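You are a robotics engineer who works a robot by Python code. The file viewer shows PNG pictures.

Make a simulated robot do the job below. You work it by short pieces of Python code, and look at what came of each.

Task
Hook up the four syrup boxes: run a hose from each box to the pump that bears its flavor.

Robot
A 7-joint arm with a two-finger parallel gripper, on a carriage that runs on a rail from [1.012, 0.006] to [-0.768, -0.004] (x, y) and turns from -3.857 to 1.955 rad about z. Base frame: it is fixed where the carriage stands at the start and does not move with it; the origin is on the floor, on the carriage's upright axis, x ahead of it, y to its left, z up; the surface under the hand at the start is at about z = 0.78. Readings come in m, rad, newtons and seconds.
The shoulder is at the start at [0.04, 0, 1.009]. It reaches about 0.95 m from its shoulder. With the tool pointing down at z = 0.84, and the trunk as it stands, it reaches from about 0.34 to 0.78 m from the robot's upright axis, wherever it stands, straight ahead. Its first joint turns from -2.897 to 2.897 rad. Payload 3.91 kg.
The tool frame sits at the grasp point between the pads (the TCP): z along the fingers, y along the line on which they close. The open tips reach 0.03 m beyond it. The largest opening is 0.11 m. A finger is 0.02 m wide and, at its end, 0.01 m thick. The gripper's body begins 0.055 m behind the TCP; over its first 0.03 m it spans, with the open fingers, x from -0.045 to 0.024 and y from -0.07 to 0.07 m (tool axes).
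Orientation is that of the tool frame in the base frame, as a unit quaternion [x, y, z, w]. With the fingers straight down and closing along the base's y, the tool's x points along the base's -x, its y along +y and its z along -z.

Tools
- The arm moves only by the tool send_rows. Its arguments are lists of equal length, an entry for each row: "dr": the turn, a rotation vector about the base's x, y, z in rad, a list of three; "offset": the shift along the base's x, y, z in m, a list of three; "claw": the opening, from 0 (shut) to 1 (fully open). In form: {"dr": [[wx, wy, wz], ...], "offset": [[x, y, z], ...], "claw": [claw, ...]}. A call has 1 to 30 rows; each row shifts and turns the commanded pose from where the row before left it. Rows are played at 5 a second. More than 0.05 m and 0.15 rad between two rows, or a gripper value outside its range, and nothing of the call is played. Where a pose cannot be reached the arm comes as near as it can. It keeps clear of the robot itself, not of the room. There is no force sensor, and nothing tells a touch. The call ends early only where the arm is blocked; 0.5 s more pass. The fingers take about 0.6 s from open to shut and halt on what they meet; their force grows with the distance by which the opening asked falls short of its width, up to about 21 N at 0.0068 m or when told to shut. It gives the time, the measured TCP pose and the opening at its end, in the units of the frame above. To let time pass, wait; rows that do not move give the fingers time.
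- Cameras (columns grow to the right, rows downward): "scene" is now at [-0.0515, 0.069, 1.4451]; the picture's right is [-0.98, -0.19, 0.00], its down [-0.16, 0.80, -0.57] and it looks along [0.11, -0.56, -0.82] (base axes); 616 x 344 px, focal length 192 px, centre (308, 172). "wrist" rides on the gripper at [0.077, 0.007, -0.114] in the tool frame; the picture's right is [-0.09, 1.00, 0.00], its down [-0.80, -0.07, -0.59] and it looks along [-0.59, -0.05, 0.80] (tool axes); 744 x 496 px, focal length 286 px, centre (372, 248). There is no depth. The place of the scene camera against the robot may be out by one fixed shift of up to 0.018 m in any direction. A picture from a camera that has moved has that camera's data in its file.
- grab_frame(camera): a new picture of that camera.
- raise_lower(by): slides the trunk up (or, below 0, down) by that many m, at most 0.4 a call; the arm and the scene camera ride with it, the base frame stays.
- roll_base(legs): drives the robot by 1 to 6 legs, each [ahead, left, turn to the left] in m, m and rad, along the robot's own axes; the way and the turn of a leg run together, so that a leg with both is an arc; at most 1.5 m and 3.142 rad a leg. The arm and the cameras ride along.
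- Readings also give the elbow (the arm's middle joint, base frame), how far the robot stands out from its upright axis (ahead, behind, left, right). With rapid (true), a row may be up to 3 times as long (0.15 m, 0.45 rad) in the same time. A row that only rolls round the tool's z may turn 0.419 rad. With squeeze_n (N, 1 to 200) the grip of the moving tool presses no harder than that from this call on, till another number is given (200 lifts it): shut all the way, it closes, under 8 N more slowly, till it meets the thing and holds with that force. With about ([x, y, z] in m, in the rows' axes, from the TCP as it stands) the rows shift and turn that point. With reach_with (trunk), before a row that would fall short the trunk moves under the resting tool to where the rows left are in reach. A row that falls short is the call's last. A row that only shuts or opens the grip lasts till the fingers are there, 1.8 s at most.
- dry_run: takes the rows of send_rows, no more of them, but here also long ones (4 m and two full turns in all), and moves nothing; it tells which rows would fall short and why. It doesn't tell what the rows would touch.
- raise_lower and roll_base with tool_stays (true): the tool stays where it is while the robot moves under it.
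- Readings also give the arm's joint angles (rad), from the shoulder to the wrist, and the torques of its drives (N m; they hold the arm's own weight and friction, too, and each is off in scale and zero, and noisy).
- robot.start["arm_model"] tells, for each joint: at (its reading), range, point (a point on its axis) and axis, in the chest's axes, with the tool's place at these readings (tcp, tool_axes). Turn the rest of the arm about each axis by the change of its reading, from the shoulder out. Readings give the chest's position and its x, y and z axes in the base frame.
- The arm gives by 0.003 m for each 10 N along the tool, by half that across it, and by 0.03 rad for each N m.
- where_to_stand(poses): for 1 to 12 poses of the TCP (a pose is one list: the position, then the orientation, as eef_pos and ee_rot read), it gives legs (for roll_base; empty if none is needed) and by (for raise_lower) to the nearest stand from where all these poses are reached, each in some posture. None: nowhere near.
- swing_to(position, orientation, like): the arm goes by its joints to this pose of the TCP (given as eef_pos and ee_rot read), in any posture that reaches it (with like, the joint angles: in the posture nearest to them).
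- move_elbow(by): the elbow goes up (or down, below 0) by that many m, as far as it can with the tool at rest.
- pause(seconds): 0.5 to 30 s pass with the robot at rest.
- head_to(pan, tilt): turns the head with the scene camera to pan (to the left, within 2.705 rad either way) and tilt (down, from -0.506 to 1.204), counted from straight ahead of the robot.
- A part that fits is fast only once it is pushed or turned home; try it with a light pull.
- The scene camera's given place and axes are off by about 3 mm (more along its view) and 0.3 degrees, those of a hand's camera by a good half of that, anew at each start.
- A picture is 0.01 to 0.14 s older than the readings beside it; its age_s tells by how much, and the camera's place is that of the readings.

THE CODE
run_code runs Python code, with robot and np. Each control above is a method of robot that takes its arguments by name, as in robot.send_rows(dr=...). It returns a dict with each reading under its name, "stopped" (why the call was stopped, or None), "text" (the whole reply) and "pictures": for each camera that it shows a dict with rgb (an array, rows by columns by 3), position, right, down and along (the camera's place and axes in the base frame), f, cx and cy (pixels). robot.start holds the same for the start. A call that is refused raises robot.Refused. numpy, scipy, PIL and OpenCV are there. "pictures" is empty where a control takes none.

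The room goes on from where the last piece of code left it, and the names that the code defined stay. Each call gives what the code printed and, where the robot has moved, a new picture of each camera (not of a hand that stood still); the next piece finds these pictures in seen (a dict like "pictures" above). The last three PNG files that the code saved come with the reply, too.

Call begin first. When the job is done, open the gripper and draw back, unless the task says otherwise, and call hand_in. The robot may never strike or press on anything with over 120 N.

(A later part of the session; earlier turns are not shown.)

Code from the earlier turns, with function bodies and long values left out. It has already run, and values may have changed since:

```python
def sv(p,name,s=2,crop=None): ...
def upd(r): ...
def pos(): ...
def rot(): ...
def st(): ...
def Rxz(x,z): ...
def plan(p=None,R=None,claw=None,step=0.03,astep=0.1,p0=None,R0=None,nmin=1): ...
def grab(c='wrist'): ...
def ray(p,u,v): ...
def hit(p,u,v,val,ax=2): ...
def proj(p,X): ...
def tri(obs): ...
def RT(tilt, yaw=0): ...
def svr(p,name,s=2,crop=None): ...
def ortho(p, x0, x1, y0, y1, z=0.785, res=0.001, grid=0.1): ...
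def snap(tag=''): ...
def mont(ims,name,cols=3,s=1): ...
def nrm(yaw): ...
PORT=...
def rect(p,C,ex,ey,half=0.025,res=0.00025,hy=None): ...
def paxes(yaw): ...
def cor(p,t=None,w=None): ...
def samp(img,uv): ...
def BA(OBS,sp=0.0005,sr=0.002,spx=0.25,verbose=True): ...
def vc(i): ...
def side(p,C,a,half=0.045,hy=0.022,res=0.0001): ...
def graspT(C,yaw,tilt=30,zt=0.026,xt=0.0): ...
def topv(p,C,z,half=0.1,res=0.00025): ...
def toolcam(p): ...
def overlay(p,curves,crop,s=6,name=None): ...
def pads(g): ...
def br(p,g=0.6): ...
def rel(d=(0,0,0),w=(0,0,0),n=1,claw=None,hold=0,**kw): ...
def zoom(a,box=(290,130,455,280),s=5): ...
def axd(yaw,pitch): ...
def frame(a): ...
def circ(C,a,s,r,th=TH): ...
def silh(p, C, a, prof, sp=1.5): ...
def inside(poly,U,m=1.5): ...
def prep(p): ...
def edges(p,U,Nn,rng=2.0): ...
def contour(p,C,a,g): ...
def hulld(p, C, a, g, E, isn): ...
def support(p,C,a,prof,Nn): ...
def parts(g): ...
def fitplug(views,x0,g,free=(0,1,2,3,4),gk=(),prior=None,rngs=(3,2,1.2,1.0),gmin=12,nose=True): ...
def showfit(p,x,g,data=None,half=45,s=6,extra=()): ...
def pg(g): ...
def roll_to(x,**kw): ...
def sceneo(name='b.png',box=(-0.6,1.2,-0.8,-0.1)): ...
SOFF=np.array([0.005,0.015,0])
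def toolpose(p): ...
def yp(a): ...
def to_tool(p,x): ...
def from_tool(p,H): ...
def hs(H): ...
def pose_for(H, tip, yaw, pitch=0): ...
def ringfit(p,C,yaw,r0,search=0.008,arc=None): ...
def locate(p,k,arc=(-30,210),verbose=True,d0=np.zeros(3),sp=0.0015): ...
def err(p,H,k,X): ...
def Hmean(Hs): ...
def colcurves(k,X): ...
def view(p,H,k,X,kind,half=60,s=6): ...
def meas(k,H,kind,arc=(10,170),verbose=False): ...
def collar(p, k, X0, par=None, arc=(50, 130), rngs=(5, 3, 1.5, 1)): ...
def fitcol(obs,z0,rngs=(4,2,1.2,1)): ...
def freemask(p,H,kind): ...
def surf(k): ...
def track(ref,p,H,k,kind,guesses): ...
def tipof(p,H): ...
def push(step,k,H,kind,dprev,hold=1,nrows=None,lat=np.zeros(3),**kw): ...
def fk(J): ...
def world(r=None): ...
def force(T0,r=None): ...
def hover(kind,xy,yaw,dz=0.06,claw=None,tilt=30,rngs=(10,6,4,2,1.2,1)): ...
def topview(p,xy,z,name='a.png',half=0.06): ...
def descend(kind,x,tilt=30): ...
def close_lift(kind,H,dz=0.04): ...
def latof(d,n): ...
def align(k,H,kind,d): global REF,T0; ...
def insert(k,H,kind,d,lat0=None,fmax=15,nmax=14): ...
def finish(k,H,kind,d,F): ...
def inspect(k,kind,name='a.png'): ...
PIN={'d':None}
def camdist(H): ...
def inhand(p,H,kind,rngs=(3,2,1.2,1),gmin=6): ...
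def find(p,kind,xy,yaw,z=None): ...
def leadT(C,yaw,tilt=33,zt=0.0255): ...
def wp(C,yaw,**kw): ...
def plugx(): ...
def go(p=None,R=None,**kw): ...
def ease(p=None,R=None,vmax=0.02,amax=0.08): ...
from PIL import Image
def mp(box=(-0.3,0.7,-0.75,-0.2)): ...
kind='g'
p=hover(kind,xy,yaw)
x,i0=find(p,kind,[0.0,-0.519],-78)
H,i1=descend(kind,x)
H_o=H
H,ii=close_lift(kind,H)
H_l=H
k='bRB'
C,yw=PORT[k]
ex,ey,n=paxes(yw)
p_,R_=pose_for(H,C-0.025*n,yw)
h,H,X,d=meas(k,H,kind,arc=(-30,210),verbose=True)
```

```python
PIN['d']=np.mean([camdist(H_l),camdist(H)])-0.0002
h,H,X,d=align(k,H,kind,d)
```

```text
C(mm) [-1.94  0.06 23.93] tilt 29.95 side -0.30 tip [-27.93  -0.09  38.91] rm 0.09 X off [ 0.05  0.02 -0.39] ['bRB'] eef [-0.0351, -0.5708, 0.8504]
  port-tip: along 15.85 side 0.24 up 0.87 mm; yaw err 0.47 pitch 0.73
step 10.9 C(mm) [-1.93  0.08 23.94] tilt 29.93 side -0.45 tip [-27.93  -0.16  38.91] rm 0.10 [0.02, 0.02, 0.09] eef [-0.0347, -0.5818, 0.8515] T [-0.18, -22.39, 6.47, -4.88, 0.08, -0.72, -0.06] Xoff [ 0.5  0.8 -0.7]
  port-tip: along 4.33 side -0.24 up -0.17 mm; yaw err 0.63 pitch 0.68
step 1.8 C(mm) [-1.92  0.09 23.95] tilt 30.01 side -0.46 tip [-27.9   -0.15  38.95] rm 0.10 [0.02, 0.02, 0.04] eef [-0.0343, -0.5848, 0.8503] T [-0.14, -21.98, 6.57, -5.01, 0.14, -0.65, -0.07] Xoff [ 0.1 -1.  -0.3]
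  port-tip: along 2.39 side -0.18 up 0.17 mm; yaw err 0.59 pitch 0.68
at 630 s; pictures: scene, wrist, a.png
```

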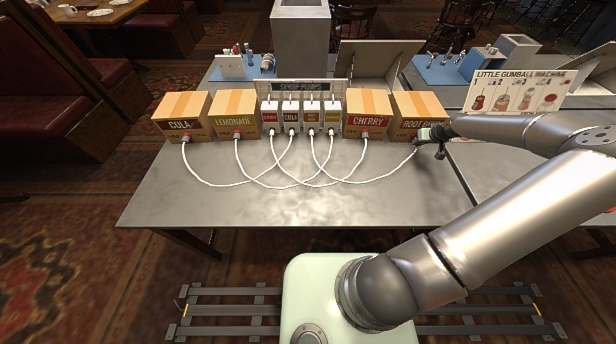

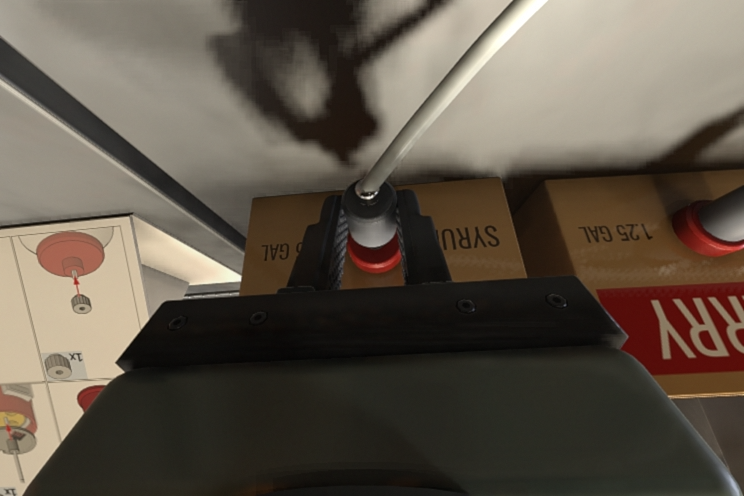

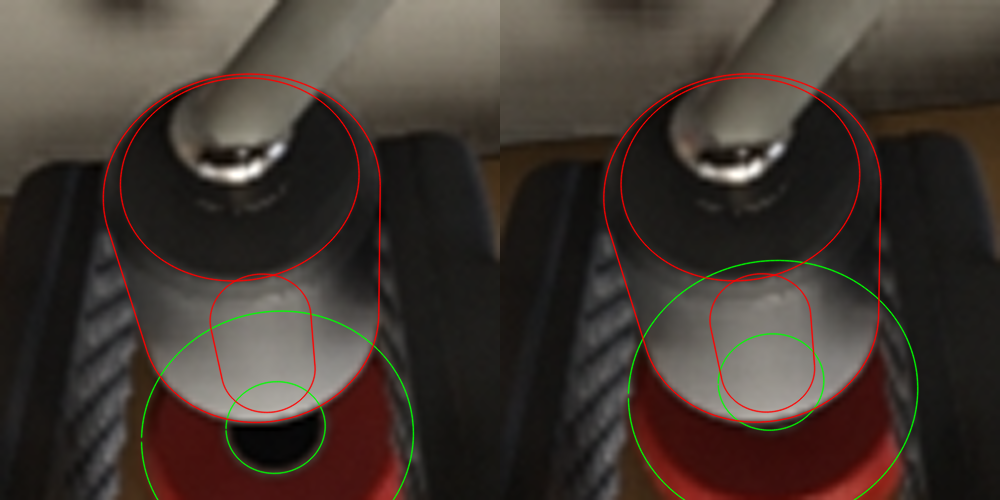

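```python
h,H,X,d,F=insert(k,H,kind,d,lat0=latof(d,n)*0.5)
```

```text
step 2.5 C(mm) [-1.76  0.05 24.04] tilt 30.35 side -0.30 tip [-27.65  -0.11  39.2 ] rm 0.08 [0.03, 0.02, 0.07] eef [-0.0342, -0.5866, 0.8519] T [-0.2, -21.84, 6.46, -5.01, 0.11, -0.64, -0.06] Xoff [ 0.2  0.5 -0.3]
  port-tip: along 0.33 side -0.07 up -0.36 mm; yaw err 0.44 pitch 0.26
   F [-0.1 -0.1 -0.1] along 0.1
step 2.5 C(mm) [-1.78  0.05 24.03] tilt 30.27 side -0.29 tip [-27.69  -0.1   39.15] rm 0.08 [0.04, 0.03, 0.08] eef [-0.035, -0.5884, 0.8518] T [-0.25, -21.62, 6.57, -5.06, 0.17, -0.54, -0.1] Xoff [-0.3 -0.3 -0.7]
  port-tip: along -2.33 side -0.09 up -0.50 mm; yaw err 0.45 pitch 0.41
   F [ 0.2  0.2 -0. ] along -0.2
step 2.5 C(mm) [-1.72  0.03 24.06] tilt 30.51 side -0.18 tip [-27.57  -0.07  39.29] rm 0.07 [0.04, 0.02, 0.05] eef [-0.0347, -0.5901, 0.8514] T [-0.73, -22.72, 7.38, -5.8, 0.14, -0.95, -0.07] Xoff [0.9 0.7 0.7]
  port-tip: along -4.55 side -0.08 up 0.62 mm; yaw err 0.32 pitch -0.01
   F [ 0.2 -0.8  1.6] along 0.8
step 2.5 C(mm) [-1.74  0.03 24.05] tilt 30.54 side -0.20 tip [-27.57  -0.07  39.29] rm 0.07 [0.04, 0.02, 0.06] eef [-0.0349, -0.5919, 0.852] T [-0.95, -22.69, 8.2, -5.59, 0.09, -1.43, -0.11] Xoff [ 0.2  0.7 -1.2]
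  port-tip: along -6.40 side -0.05 up 0.64 mm; yaw err 0.41 pitch -0.07
   F [ 0.4 -2.6  1.6] along 2.6
step 2.5 C(mm) [-1.9   0.06 23.96] tilt 30.01 side -0.34 tip [-27.88  -0.12  38.96] rm 0.09 [0.05, 0.03, 0.08] eef [-0.0347, -0.595, 0.8505] T [-1.19, -22.32, 8.16, -5.98, 0.2, -1.16, -0.15] Xoff [ 0.2 -0.3 -0.3]
  port-tip: along -8.74 side -0.15 up 0.19 mm; yaw err 0.50 pitch 0.45
   F [ 0.6 -2.   1.5] along 2.0
step 2.5 C(mm) [-1.92  0.07 23.95] tilt 30.00 side -0.31 tip [-27.9   -0.1   38.95] rm 0.09 [0.07, 0.03, 0.11] eef [-0.0354, -0.5969, 0.8524] T [-1.37, -23.95, 8.98, -7.11, 0.11, -1.92, -0.08] Xoff [-0.6  1.2 -0.5]
  port-tip: along -10.69 side -0.17 up 0.12 mm; yaw err 0.47 pitch 0.21
   F [-0.2 -4.1  3.5] along 4.1
step 2.5 C(mm) [-1.71  0.05 24.06] tilt 30.56 side 0.02 tip [-27.54   0.07  39.32] rm 0.07 [0.06, 0.04, 0.07] eef [-0.0351, -0.5979, 0.8526] T [-1.97, -22.93, 9.45, -7.54, 0.15, -2.27, -0.11] Xoff [ 0.6  1.  -0.2]
  port-tip: along -11.59 side -0.08 up 0.72 mm; yaw err 0.10 pitch -0.52
   F [-0.6 -7.2  1.7] along 7.2
step 2.5 C(mm) [-1.7   0.05 24.07] tilt 30.62 side 0.05 tip [-27.52   0.08  39.35] rm 0.07 [0.08, 0.02, 0.09] eef [-0.0347, -0.5987, 0.8521] T [-3.4, -24.07, 10.22, -8.63, 0.06, -3.07, -0.01] Xoff [ 0.3  0.4 -0.6]
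  port-tip: along -12.59 side -0.10 up 0.72 mm; yaw err 0.01 pitch -0.74
   F [ -1. -11.   2.] along 11.0
step 2.5 C(mm) [-1.91  0.07 23.95] tilt 29.96 side -0.33 tip [-27.9   -0.1   38.94] rm 0.09 [0.1, 0.03, 0.1] eef [-0.0347, -0.6029, 0.8512] T [-2.52, -22.89, 10.09, -7.37, 0.18, -2.48, -0.09] Xoff [ 1.9 -0.4 -0.8]
  port-tip: along -16.68 side -0.28 up 0.22 mm; yaw err 0.38 pitch 0.14
   F [ 0.  -8.1  1.7] along 8.1
step 2.5 C(mm) [-1.69  0.05 24.07] tilt 30.60 side -0.04 tip [-27.52   0.03  39.34] rm 0.08 [0.1, 0.03, 0.13] eef [-0.0348, -0.6031, 0.8514] T [-3.53, -23.16, 10.91, -8.81, 0.18, -3.36, -0.05] Xoff [0.2 0.2 0.5]
  port-tip: along -16.57 side -0.11 up 0.78 mm; yaw err 0.03 pitch -0.75
   F [ -1.  -12.9   1.1] along 12.9
step 2.5 C(mm) [-1.83  0.09 24.  ] tilt 29.75 side -0.30 tip [-27.88  -0.06  38.88] rm 0.09 [0.09, 0.03, 0.08] eef [-0.0349, -0.6033, 0.8514] T [-5.02, -23.58, 11.7, -9.74, 0.08, -4.09, -0.02] Xoff [0.8 0.8 1. ]
  port-tip: along -16.79 side -0.21 up 0.49 mm; yaw err 0.24 pitch -0.21
   F [ -1.4 -17.    0.6] along 17.1
at 636 s; pictures: scene, wrist, a.png
```

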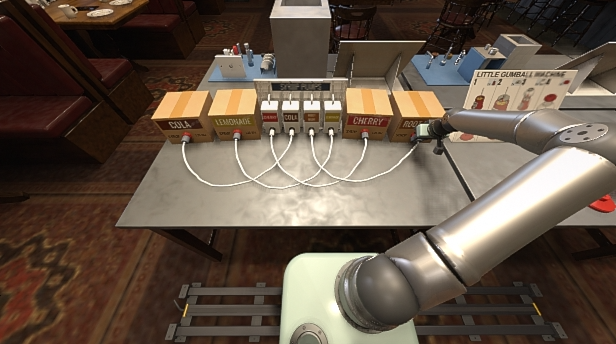

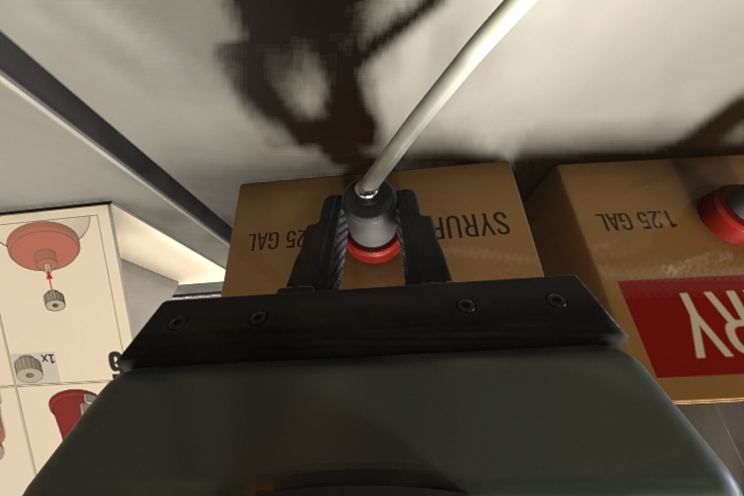

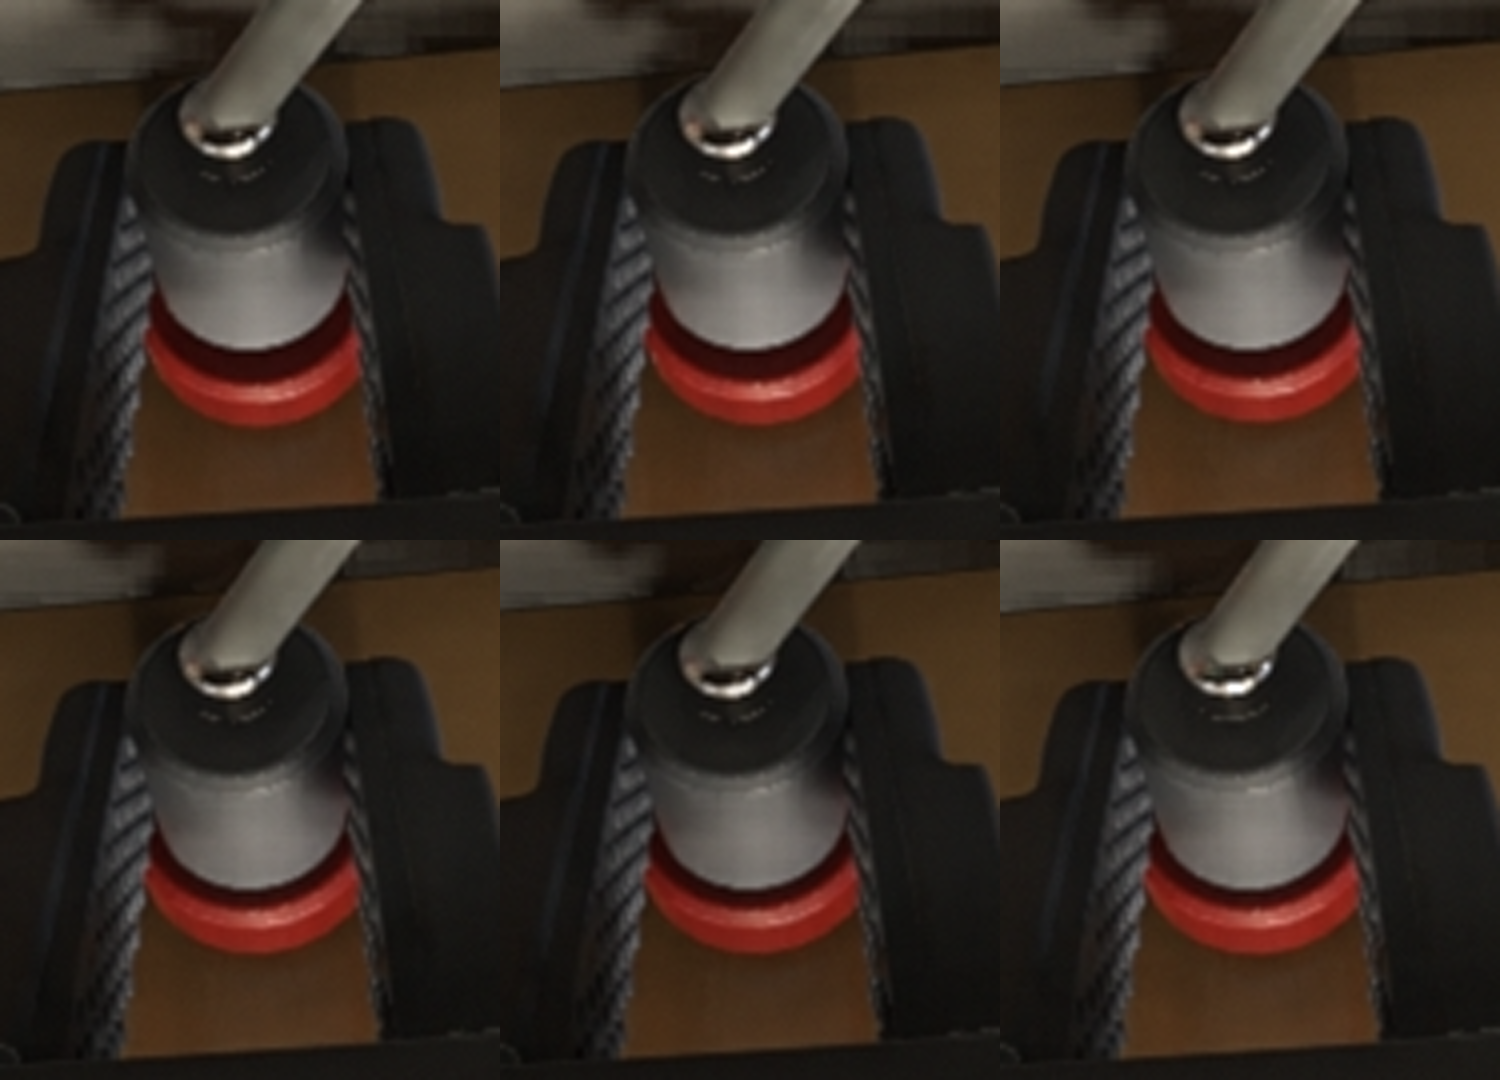

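```python
ok,H,d=finish(k,H,kind,d,F); PIN['d']=None
print(ok)
if ok:
    go([0.01,-0.55,0.96],RT(5,-30),claw=0.8); inspect(k,kind,'c.png'); st()
```

```text
step -7.1 C(mm) [-1.85  0.08 23.99] tilt 29.60 side -0.33 tip [-27.94  -0.09  38.8 ] rm 0.10 [0.09, 0.03, 0.1] eef [-0.0349, -0.6032, 0.8512] T [-0.09, -24.12, 8.19, -5.91, 0.1, -1.4, -0.05] Xoff [ 0.4  0.6 -0.5]
  port-tip: along -16.78 side -0.22 up 0.31 mm; yaw err 0.28 pitch 0.34
   F [ 0.2 -0.5  4.2]
step -1.5 C(mm) [-1.86  0.07 23.98] tilt 29.52 side -0.34 tip [-27.97  -0.11  38.76] rm 0.09 [0.09, 0.03, 0.12] eef [-0.0348, -0.6031, 0.8511] T [0.14, -23.54, 7.89, -5.88, 0.16, -1.19, -0.07] Xoff [ 0.6  0.7 -0.6]
  port-tip: along -16.79 side -0.18 up 0.23 mm; yaw err 0.44 pitch 0.58
   F [ 0.1 -0.   3.6]
step -1.5 C(mm) [-1.78  0.06 24.02] tilt 29.82 side -0.29 tip [-27.81  -0.09  38.94] rm 0.09 [0.09, 0.02, 0.12] eef [-0.0348, -0.6028, 0.8508] T [1.55, -23.33, 6.47, -4.07, 0.13, -0.15, -0.11] Xoff [0.4 0.6 0.4]
  port-tip: along -16.62 side -0.20 up 0.37 mm; yaw err 0.35 pitch 0.73
   F [1.  5.7 4. ]
held True moved 0.17 mm
step 6.1 C(mm) [-1.75  0.07 24.04] tilt 29.83 side -0.26 tip [-27.77  -0.07  38.97] rm 0.09 [0.09, 0.03, 0.08] eef [-0.0349, -0.6032, 0.8513] T [-2.08, -24.73, 9.97, -7.91, 0.05, -2.63, -0.03] Xoff [-0.5 -0.5 -0.1]
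  port-tip: along -16.74 side -0.24 up 0.58 mm; yaw err 0.23 pitch -0.13
   F [-0.5 -7.   4.1]
step -2.5 C(mm) [-1.86  0.08 23.98] tilt 29.50 side -0.38 tip [-27.97  -0.13  38.76] rm 0.09 [0.1, 0.03, 0.11] eef [-0.0348, -0.6031, 0.8511] T [-1.48, -22.72, 8.45, -6.62, 0.08, -1.78, -0.08] Xoff [ 0.2 -1.  -1.4]
  port-tip: along -16.80 side -0.22 up 0.26 mm; yaw err 0.46 pitch 0.42
   F [-0.4 -5.   1.1]
True
seated offset [ 0.1075 -1.581  -1.2947  0.0976  0.9546] 0.07698131086947779
t 643.2 pos [0.0084, -0.5493, 0.9606] q [0.865, 0.499, -0.038, 0.02] gap 0.0877 stop None
 J [1.009, 0.686, 0.763, 1.524, -0.543, 1.056, 0.4] T [0.45, -20.74, 4.9, -6.41, 0.13, -0.04, -0.14] base [0.291, 0.0018, -1.572] chest [0.2932, 0.0014, 1.0105] elbow [0.0865, -0.1995, 1.287]
at 643 s; pictures: scene, wrist, c.png
```

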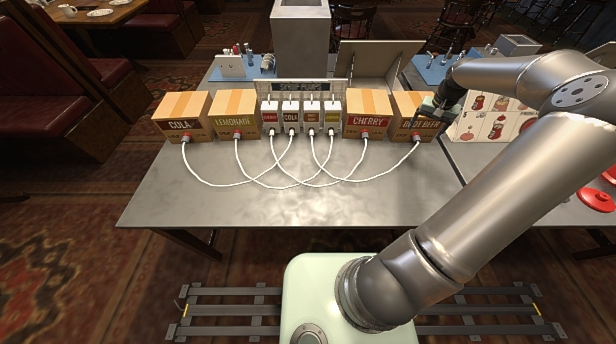

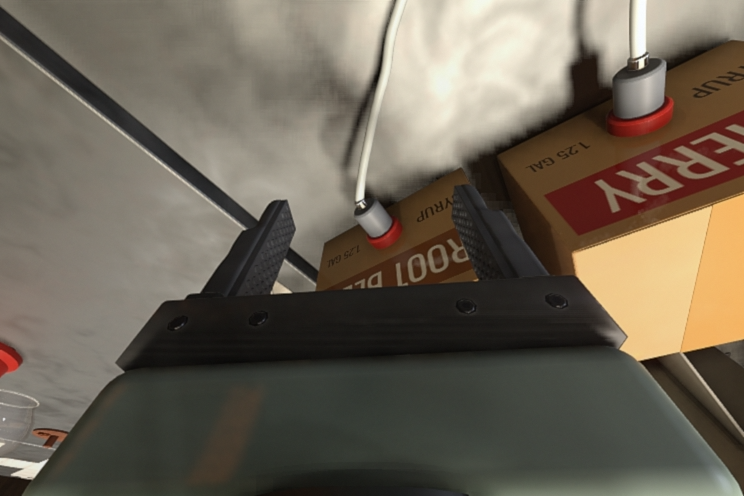

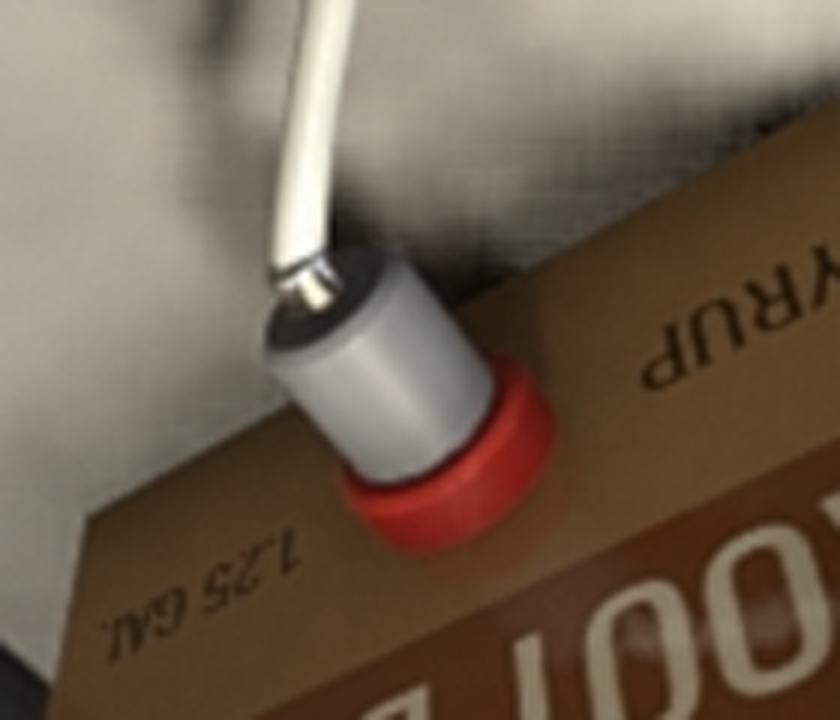

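```python
go([0.08,-0.48,1.08],RT(5,-15),claw=1.0)
go([0.27,-0.50,1.08],RT(3,0)); p1=snap(); st()
r=roll_to(0.45); 
go([0.60,-0.50,1.08],RT(3,0)); p2=snap(); st()
Image.fromarray(np.rot90(p1['rgb'],2)).resize((1488,992),Image.LANCZOS).save('a.png')
Image.fromarray(np.rot90(p2['rgb'],2)).resize((1488,992),Image.LANCZOS).save('b.png')
```

```text
t 646.7 pos [0.2703, -0.5012, 1.0818] q [0.707, 0.707, -0.02, 0.015] gap 0.1099 stop None
 J [0.965, 0.325, 1.122, 1.759, -0.328, 1.204, 0.244] T [0.34, -11.06, 3.56, -6.96, 0.14, -0.07, -0.11] base [0.291, 0.0018, -1.572] chest [0.2931, 0.0013, 1.0108] elbow [0.2025, -0.1445, 1.3624]
t 649.9 pos [0.5986, -0.5003, 1.082] q [0.707, 0.707, -0.019, 0.016] gap 0.1099 stop None
 J [0.52, 0.398, 1.08, 1.682, -0.401, 1.246, 0.648] T [-0.03, -14.01, 4.14, -6.53, 0.1, -0.08, -0.12] base [0.4517, 0.0016, -1.571] chest [0.451, 0.0025, 1.0112] elbow [0.4006, -0.1967, 1.3537]
at 650 s; pictures: scene, wrist, a.png, b.png
```

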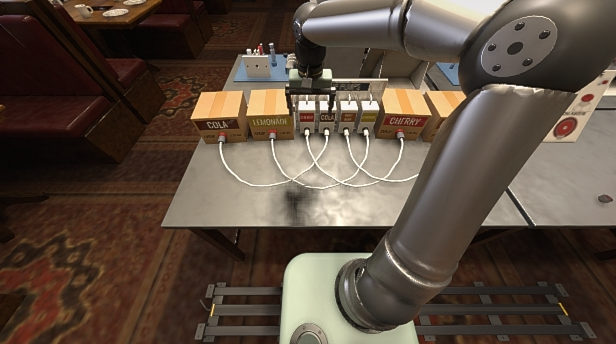

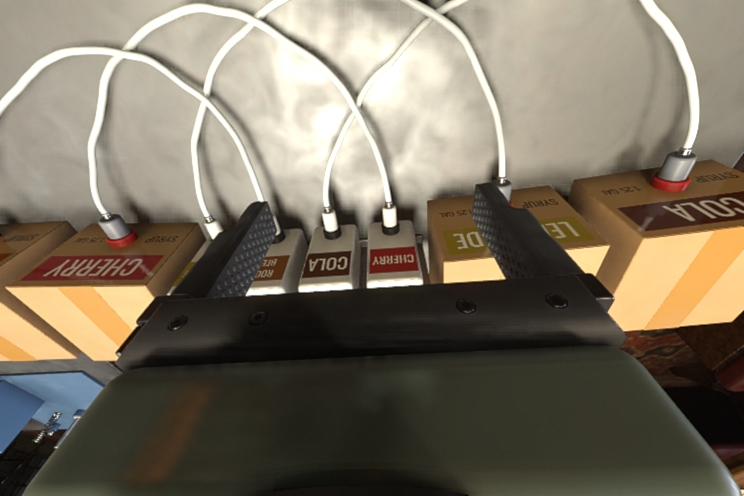

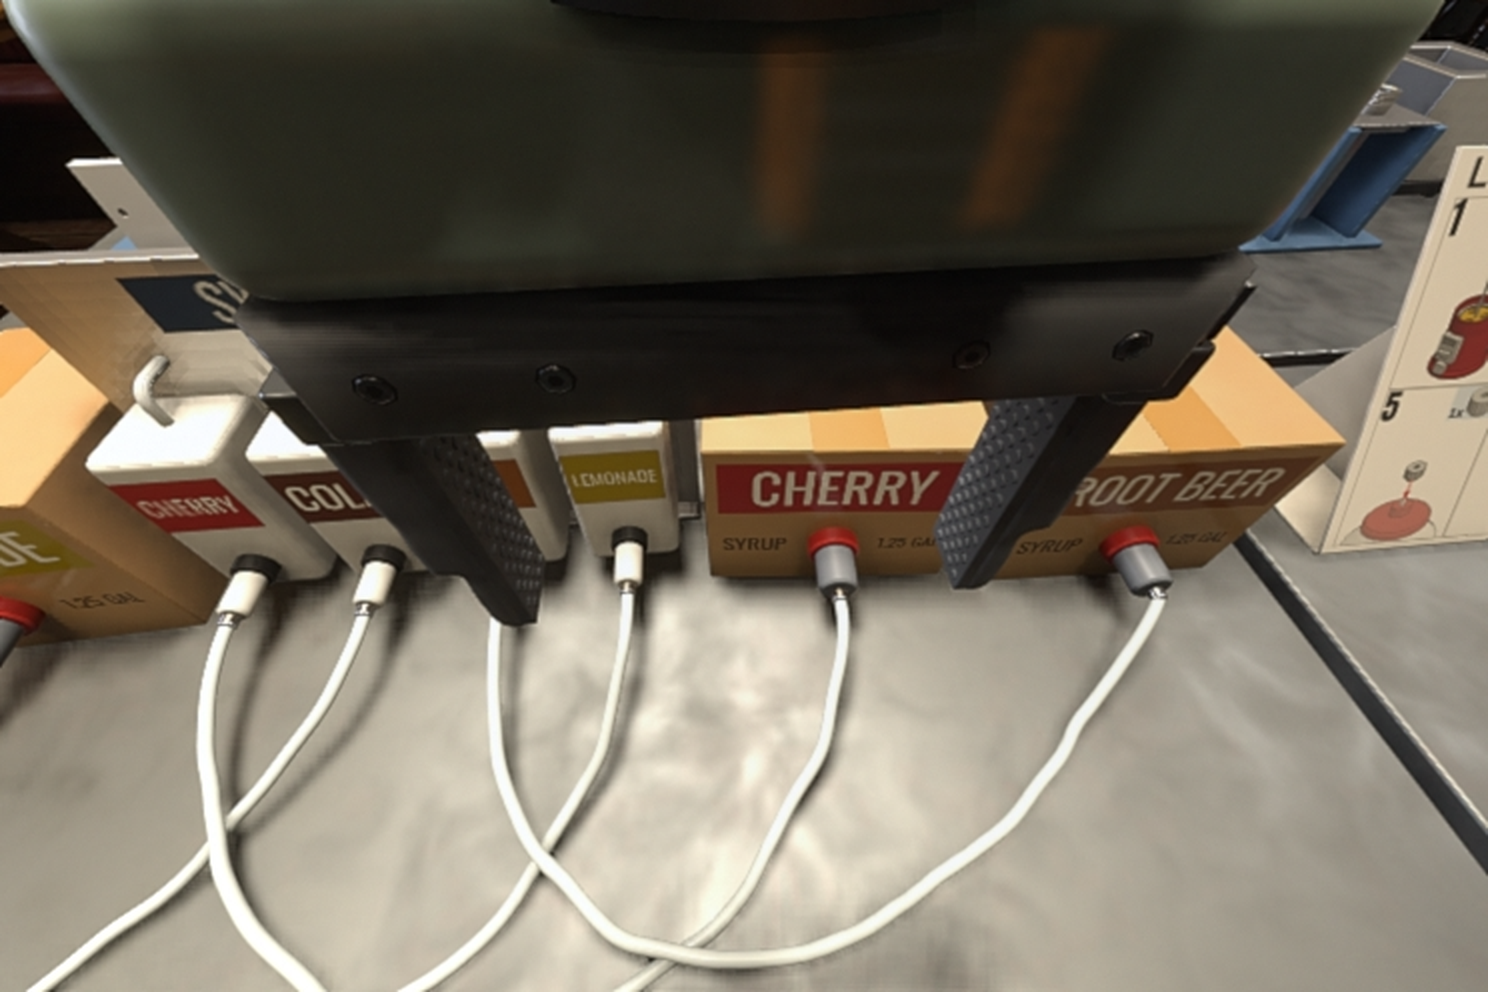

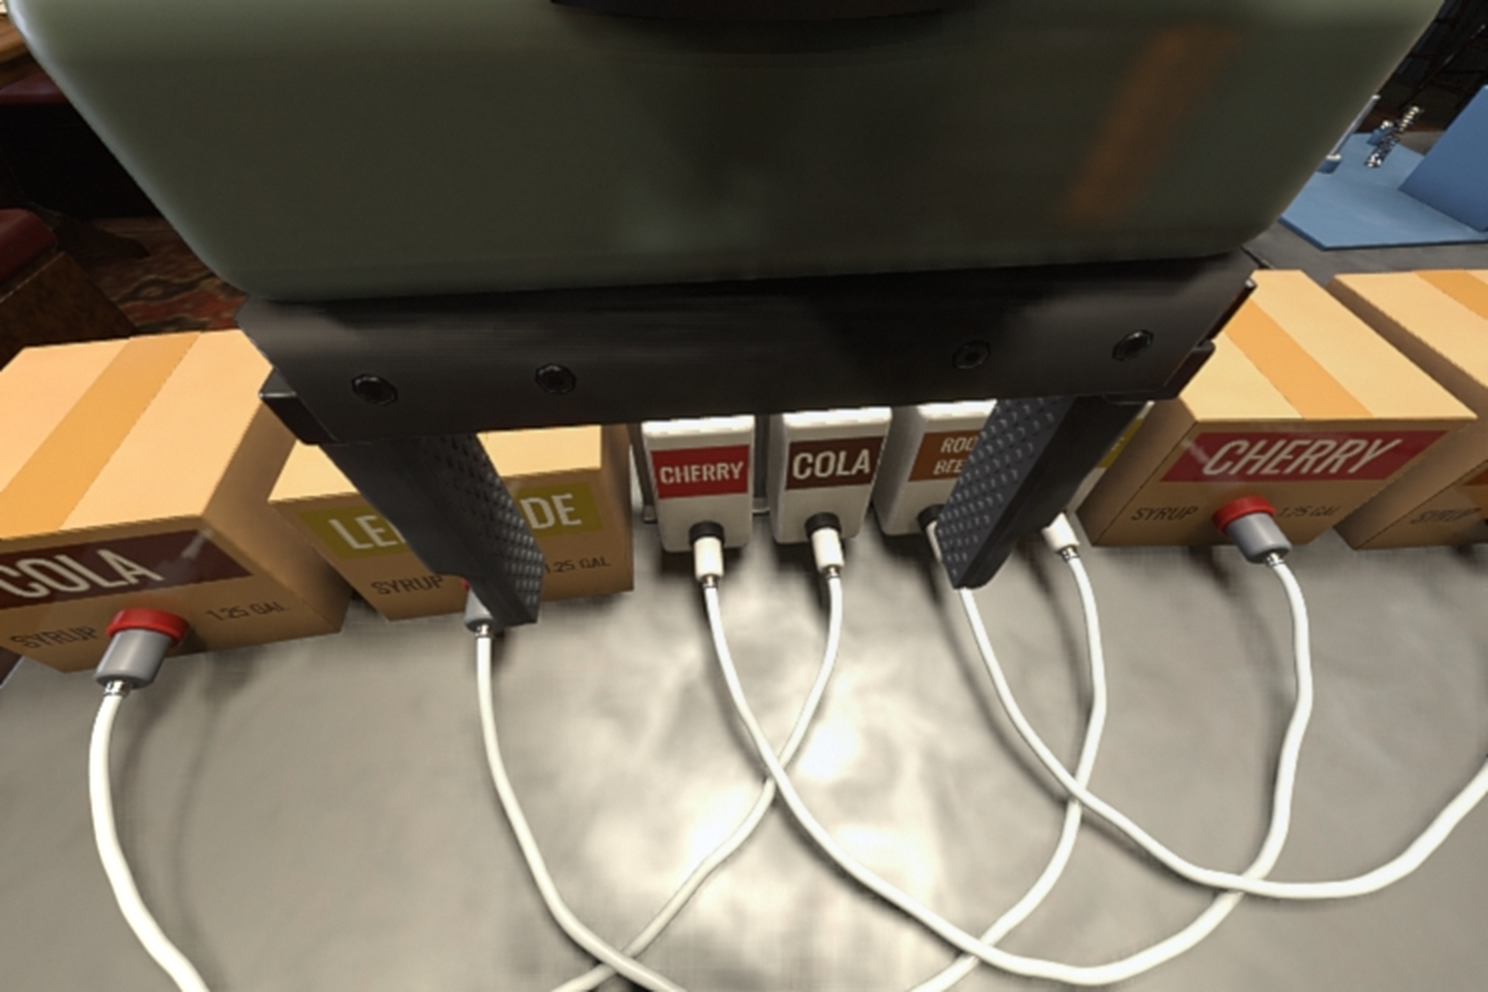

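```python
go([0.30,-0.45,1.15],RT(5,0)); go([0.05,-0.40,1.17],RT(5,-20))
upd(robot.pause(seconds=3))
s=grab('scene')
Image.fromarray(s['rgb'][60:240,150:510]).resize((1440,720),Image.LANCZOS).save('a.png')
r=roll_to(0.0) if False else None
go([0.45,-0.45,1.17],RT(5,0)); go([0.72,-0.40,1.17],RT(5,20)); r=roll_to(0.0); st()
s=dict(grab('scene')); s['position']=s['position']+SOFF
s0=dict(robot.start['pictures']['scene']); s0['position']=s0['position']+SOFF
A=ortho(s0,-1.1,0.5,-0.95,-0.15,0.787,0.0016); B=ortho(s,-1.1,0.5,-0.95,-0.15,0.787,0.0016)
Image.fromarray(np.vstack([A,B])).save('b.png')
```

```text
t 667.5 pos [0.2634, -0.4031, 1.1711] q [0.576, 0.816, -0.027, 0.036] gap 0.1099 stop None
 J [1.363, -0.29, 1.751, 1.614, 0.281, 1.391, 0.026] T [0.36, 7.15, -2.77, -7.29, 0.11, -0.04, -0.1] base [-0.0061, -0.0014, -1.573] chest [-0.0031, -0.0004, 1.0092] elbow [0.1186, -0.0505, 1.3722]
at 667 s; pictures: scene, wrist, a.png, b.png
```

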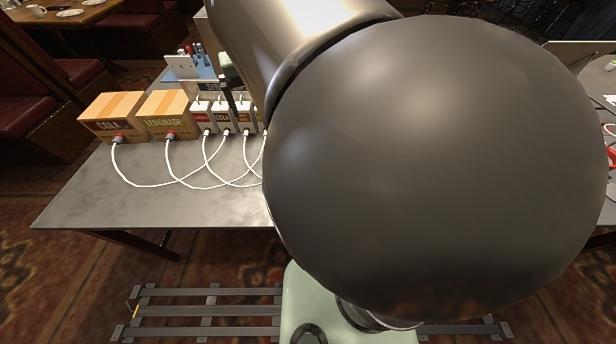

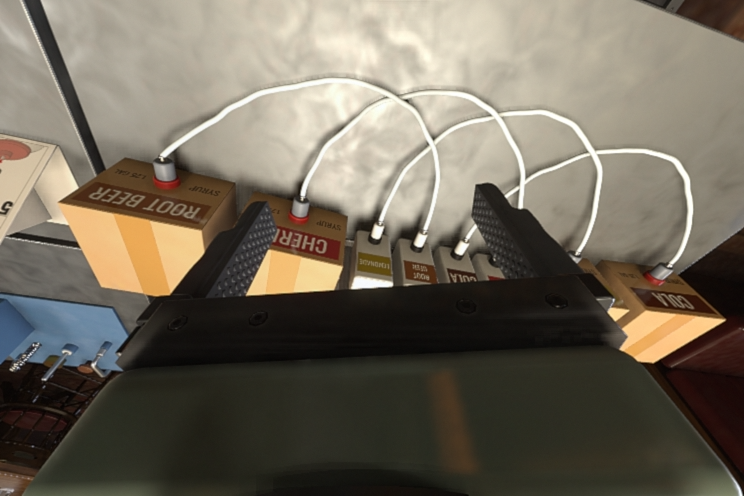

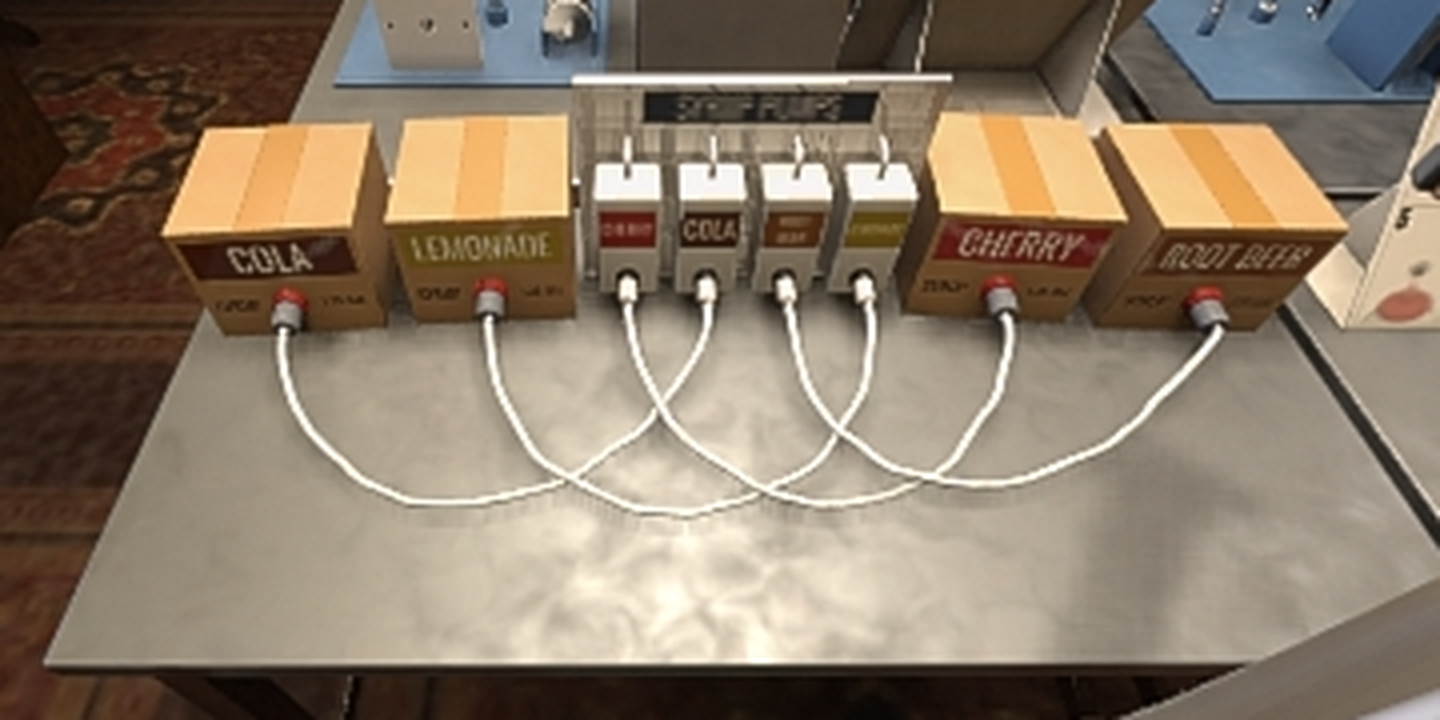

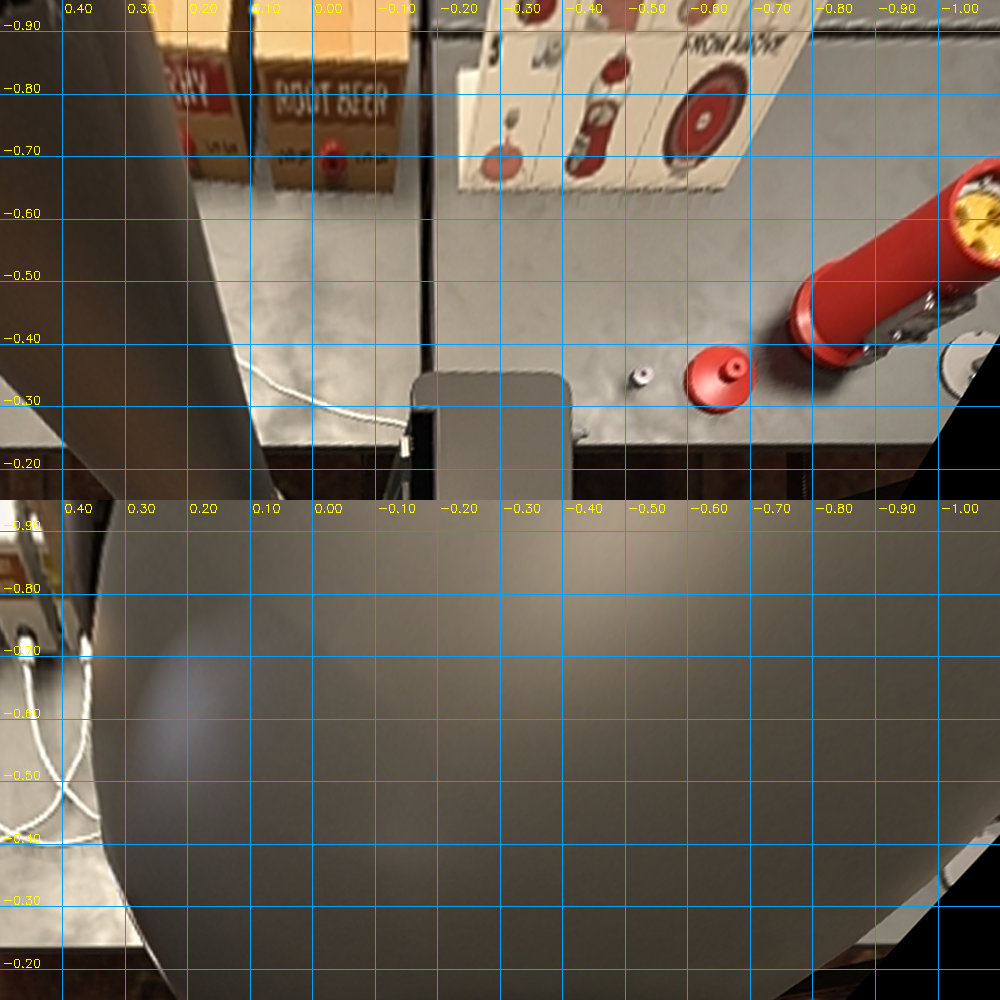

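```python
go([0.58,-0.44,1.12],RT(5,20),step=0.02); st()
s=dict(grab('scene')); s['position']=s['position']+SOFF
A=ortho(s0,-1.1,0.5,-0.95,-0.15,0.787,0.0016); B=ortho(s,-1.1,0.5,-0.95,-0.15,0.787,0.0016)
Image.fromarray(np.vstack([A,B])).save('b.png')
```

```text
SHORT by 0.024 m 0.00 rad t: 671.3
eef_pos: [0.5563, -0.439, 1.1236]
ee_rot: [0.573, 0.818, -0.025, 0.037]
finger_gap: 0.1099
joint angles: [2.086, -1.065, 2.217, 0.208, 0.805, 1.868, 0.515]
joint torques: [-0.01, 26.31, -1.45, -3.85, 0.18, -0.14, -0.15]
elbow: [0.2788, -0.2334, 1.1712]
out of reach, approached as far as the
Traceback (most recent call last):
  File "code105", line 1, in <module>
    go([0.58,-0.44,1.12],RT(5,20),step=0.02); st()
    ~~^^^^^^^^^^^^^^^^^^^^^^^^^^^^^^^^^^^^^^
  File "code68", line 6, in go
    if e>0.006 or a>0.03: print('SHORT by %.3f m %.2f rad'%(e,a),r['text'][:300]); raise RuntimeError('fell short')
                                                                                   ^^^^^^^^^^^^^^^^^^^^^^^^^^^^^^^^
RuntimeError: fell short
at 671 s; pictures: scene, wrist
```

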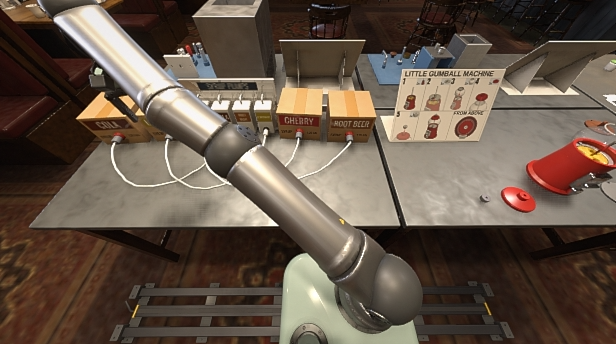

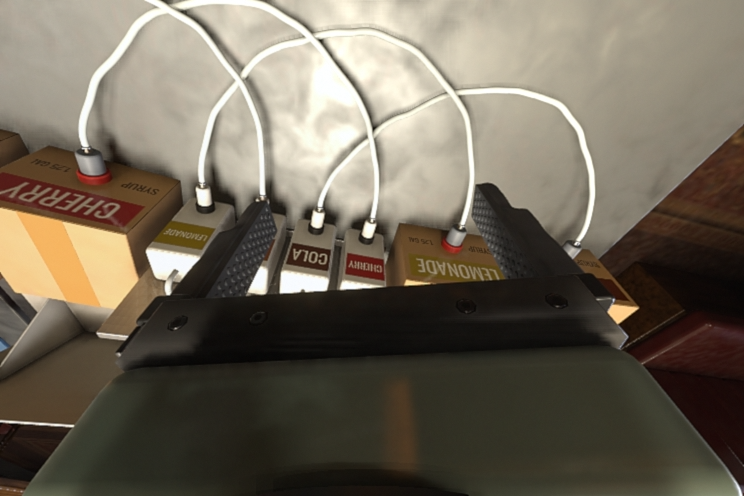

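```python
s=dict(grab('scene')); s['position']=s['position']+SOFF
A=ortho(s0,-1.1,0.5,-0.95,-0.15,0.787,0.0016); B=ortho(s,-1.1,0.5,-0.95,-0.15,0.787,0.0016)
Image.fromarray(np.vstack([A,B])).save('b.png')
go([0.49,-0.39,1.13],RT(5,20),step=0.015); st()
```

```text
t 673.6 pos [0.4918, -0.39, 1.1301] q [0.573, 0.818, -0.026, 0.035] gap 0.1099 stop None
 J [1.639, -0.747, 2.049, 1.07, 0.627, 1.566, 0.253] T [0.47, 19.85, -5.12, -5.66, 0.12, -0.05, -0.08] base [-0.0066, -0.0014, -1.573] chest [-0.0027, 0.0003, 1.0097] elbow [0.269, -0.0954, 1.2753]
at 674 s; pictures: scene, wrist, b.png
```

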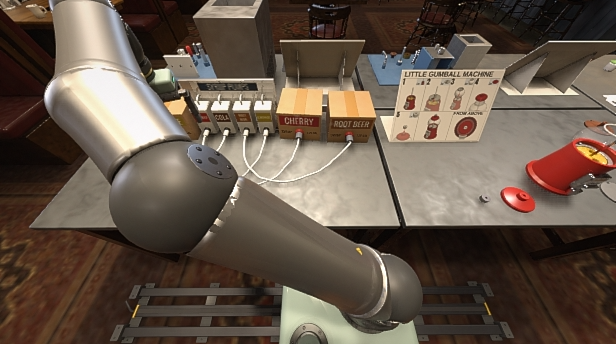

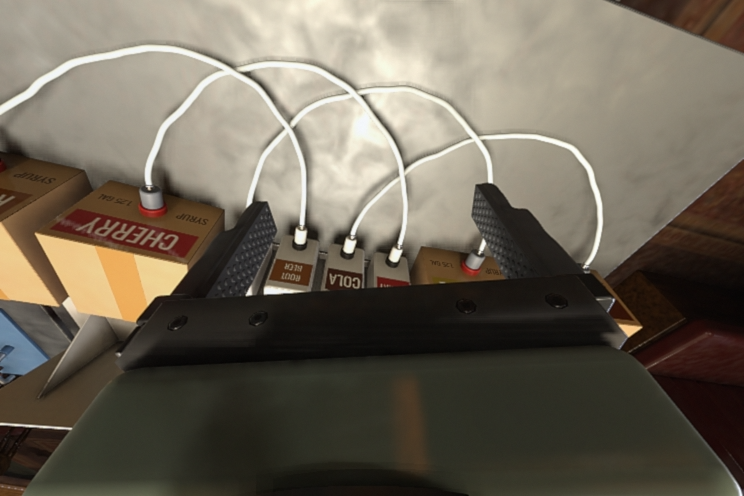

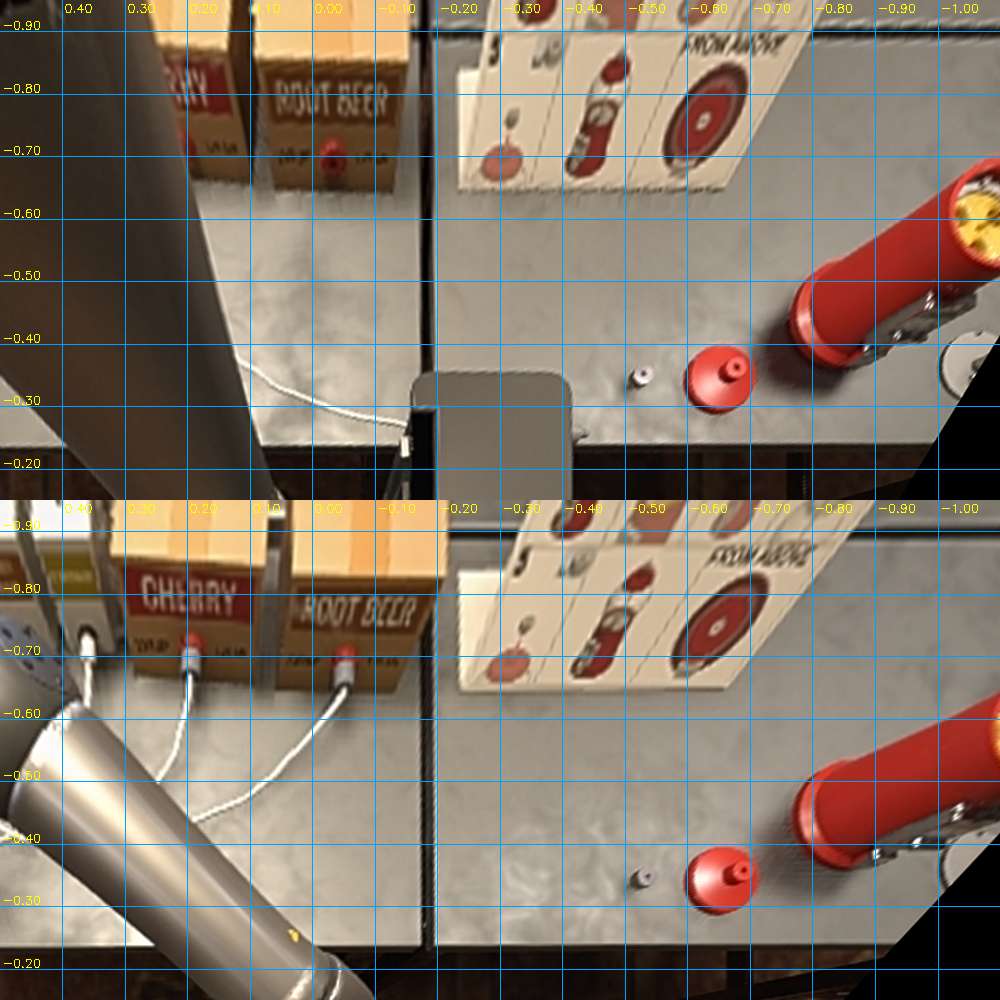

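Request:
hand_in()

```text
Handed in.
```

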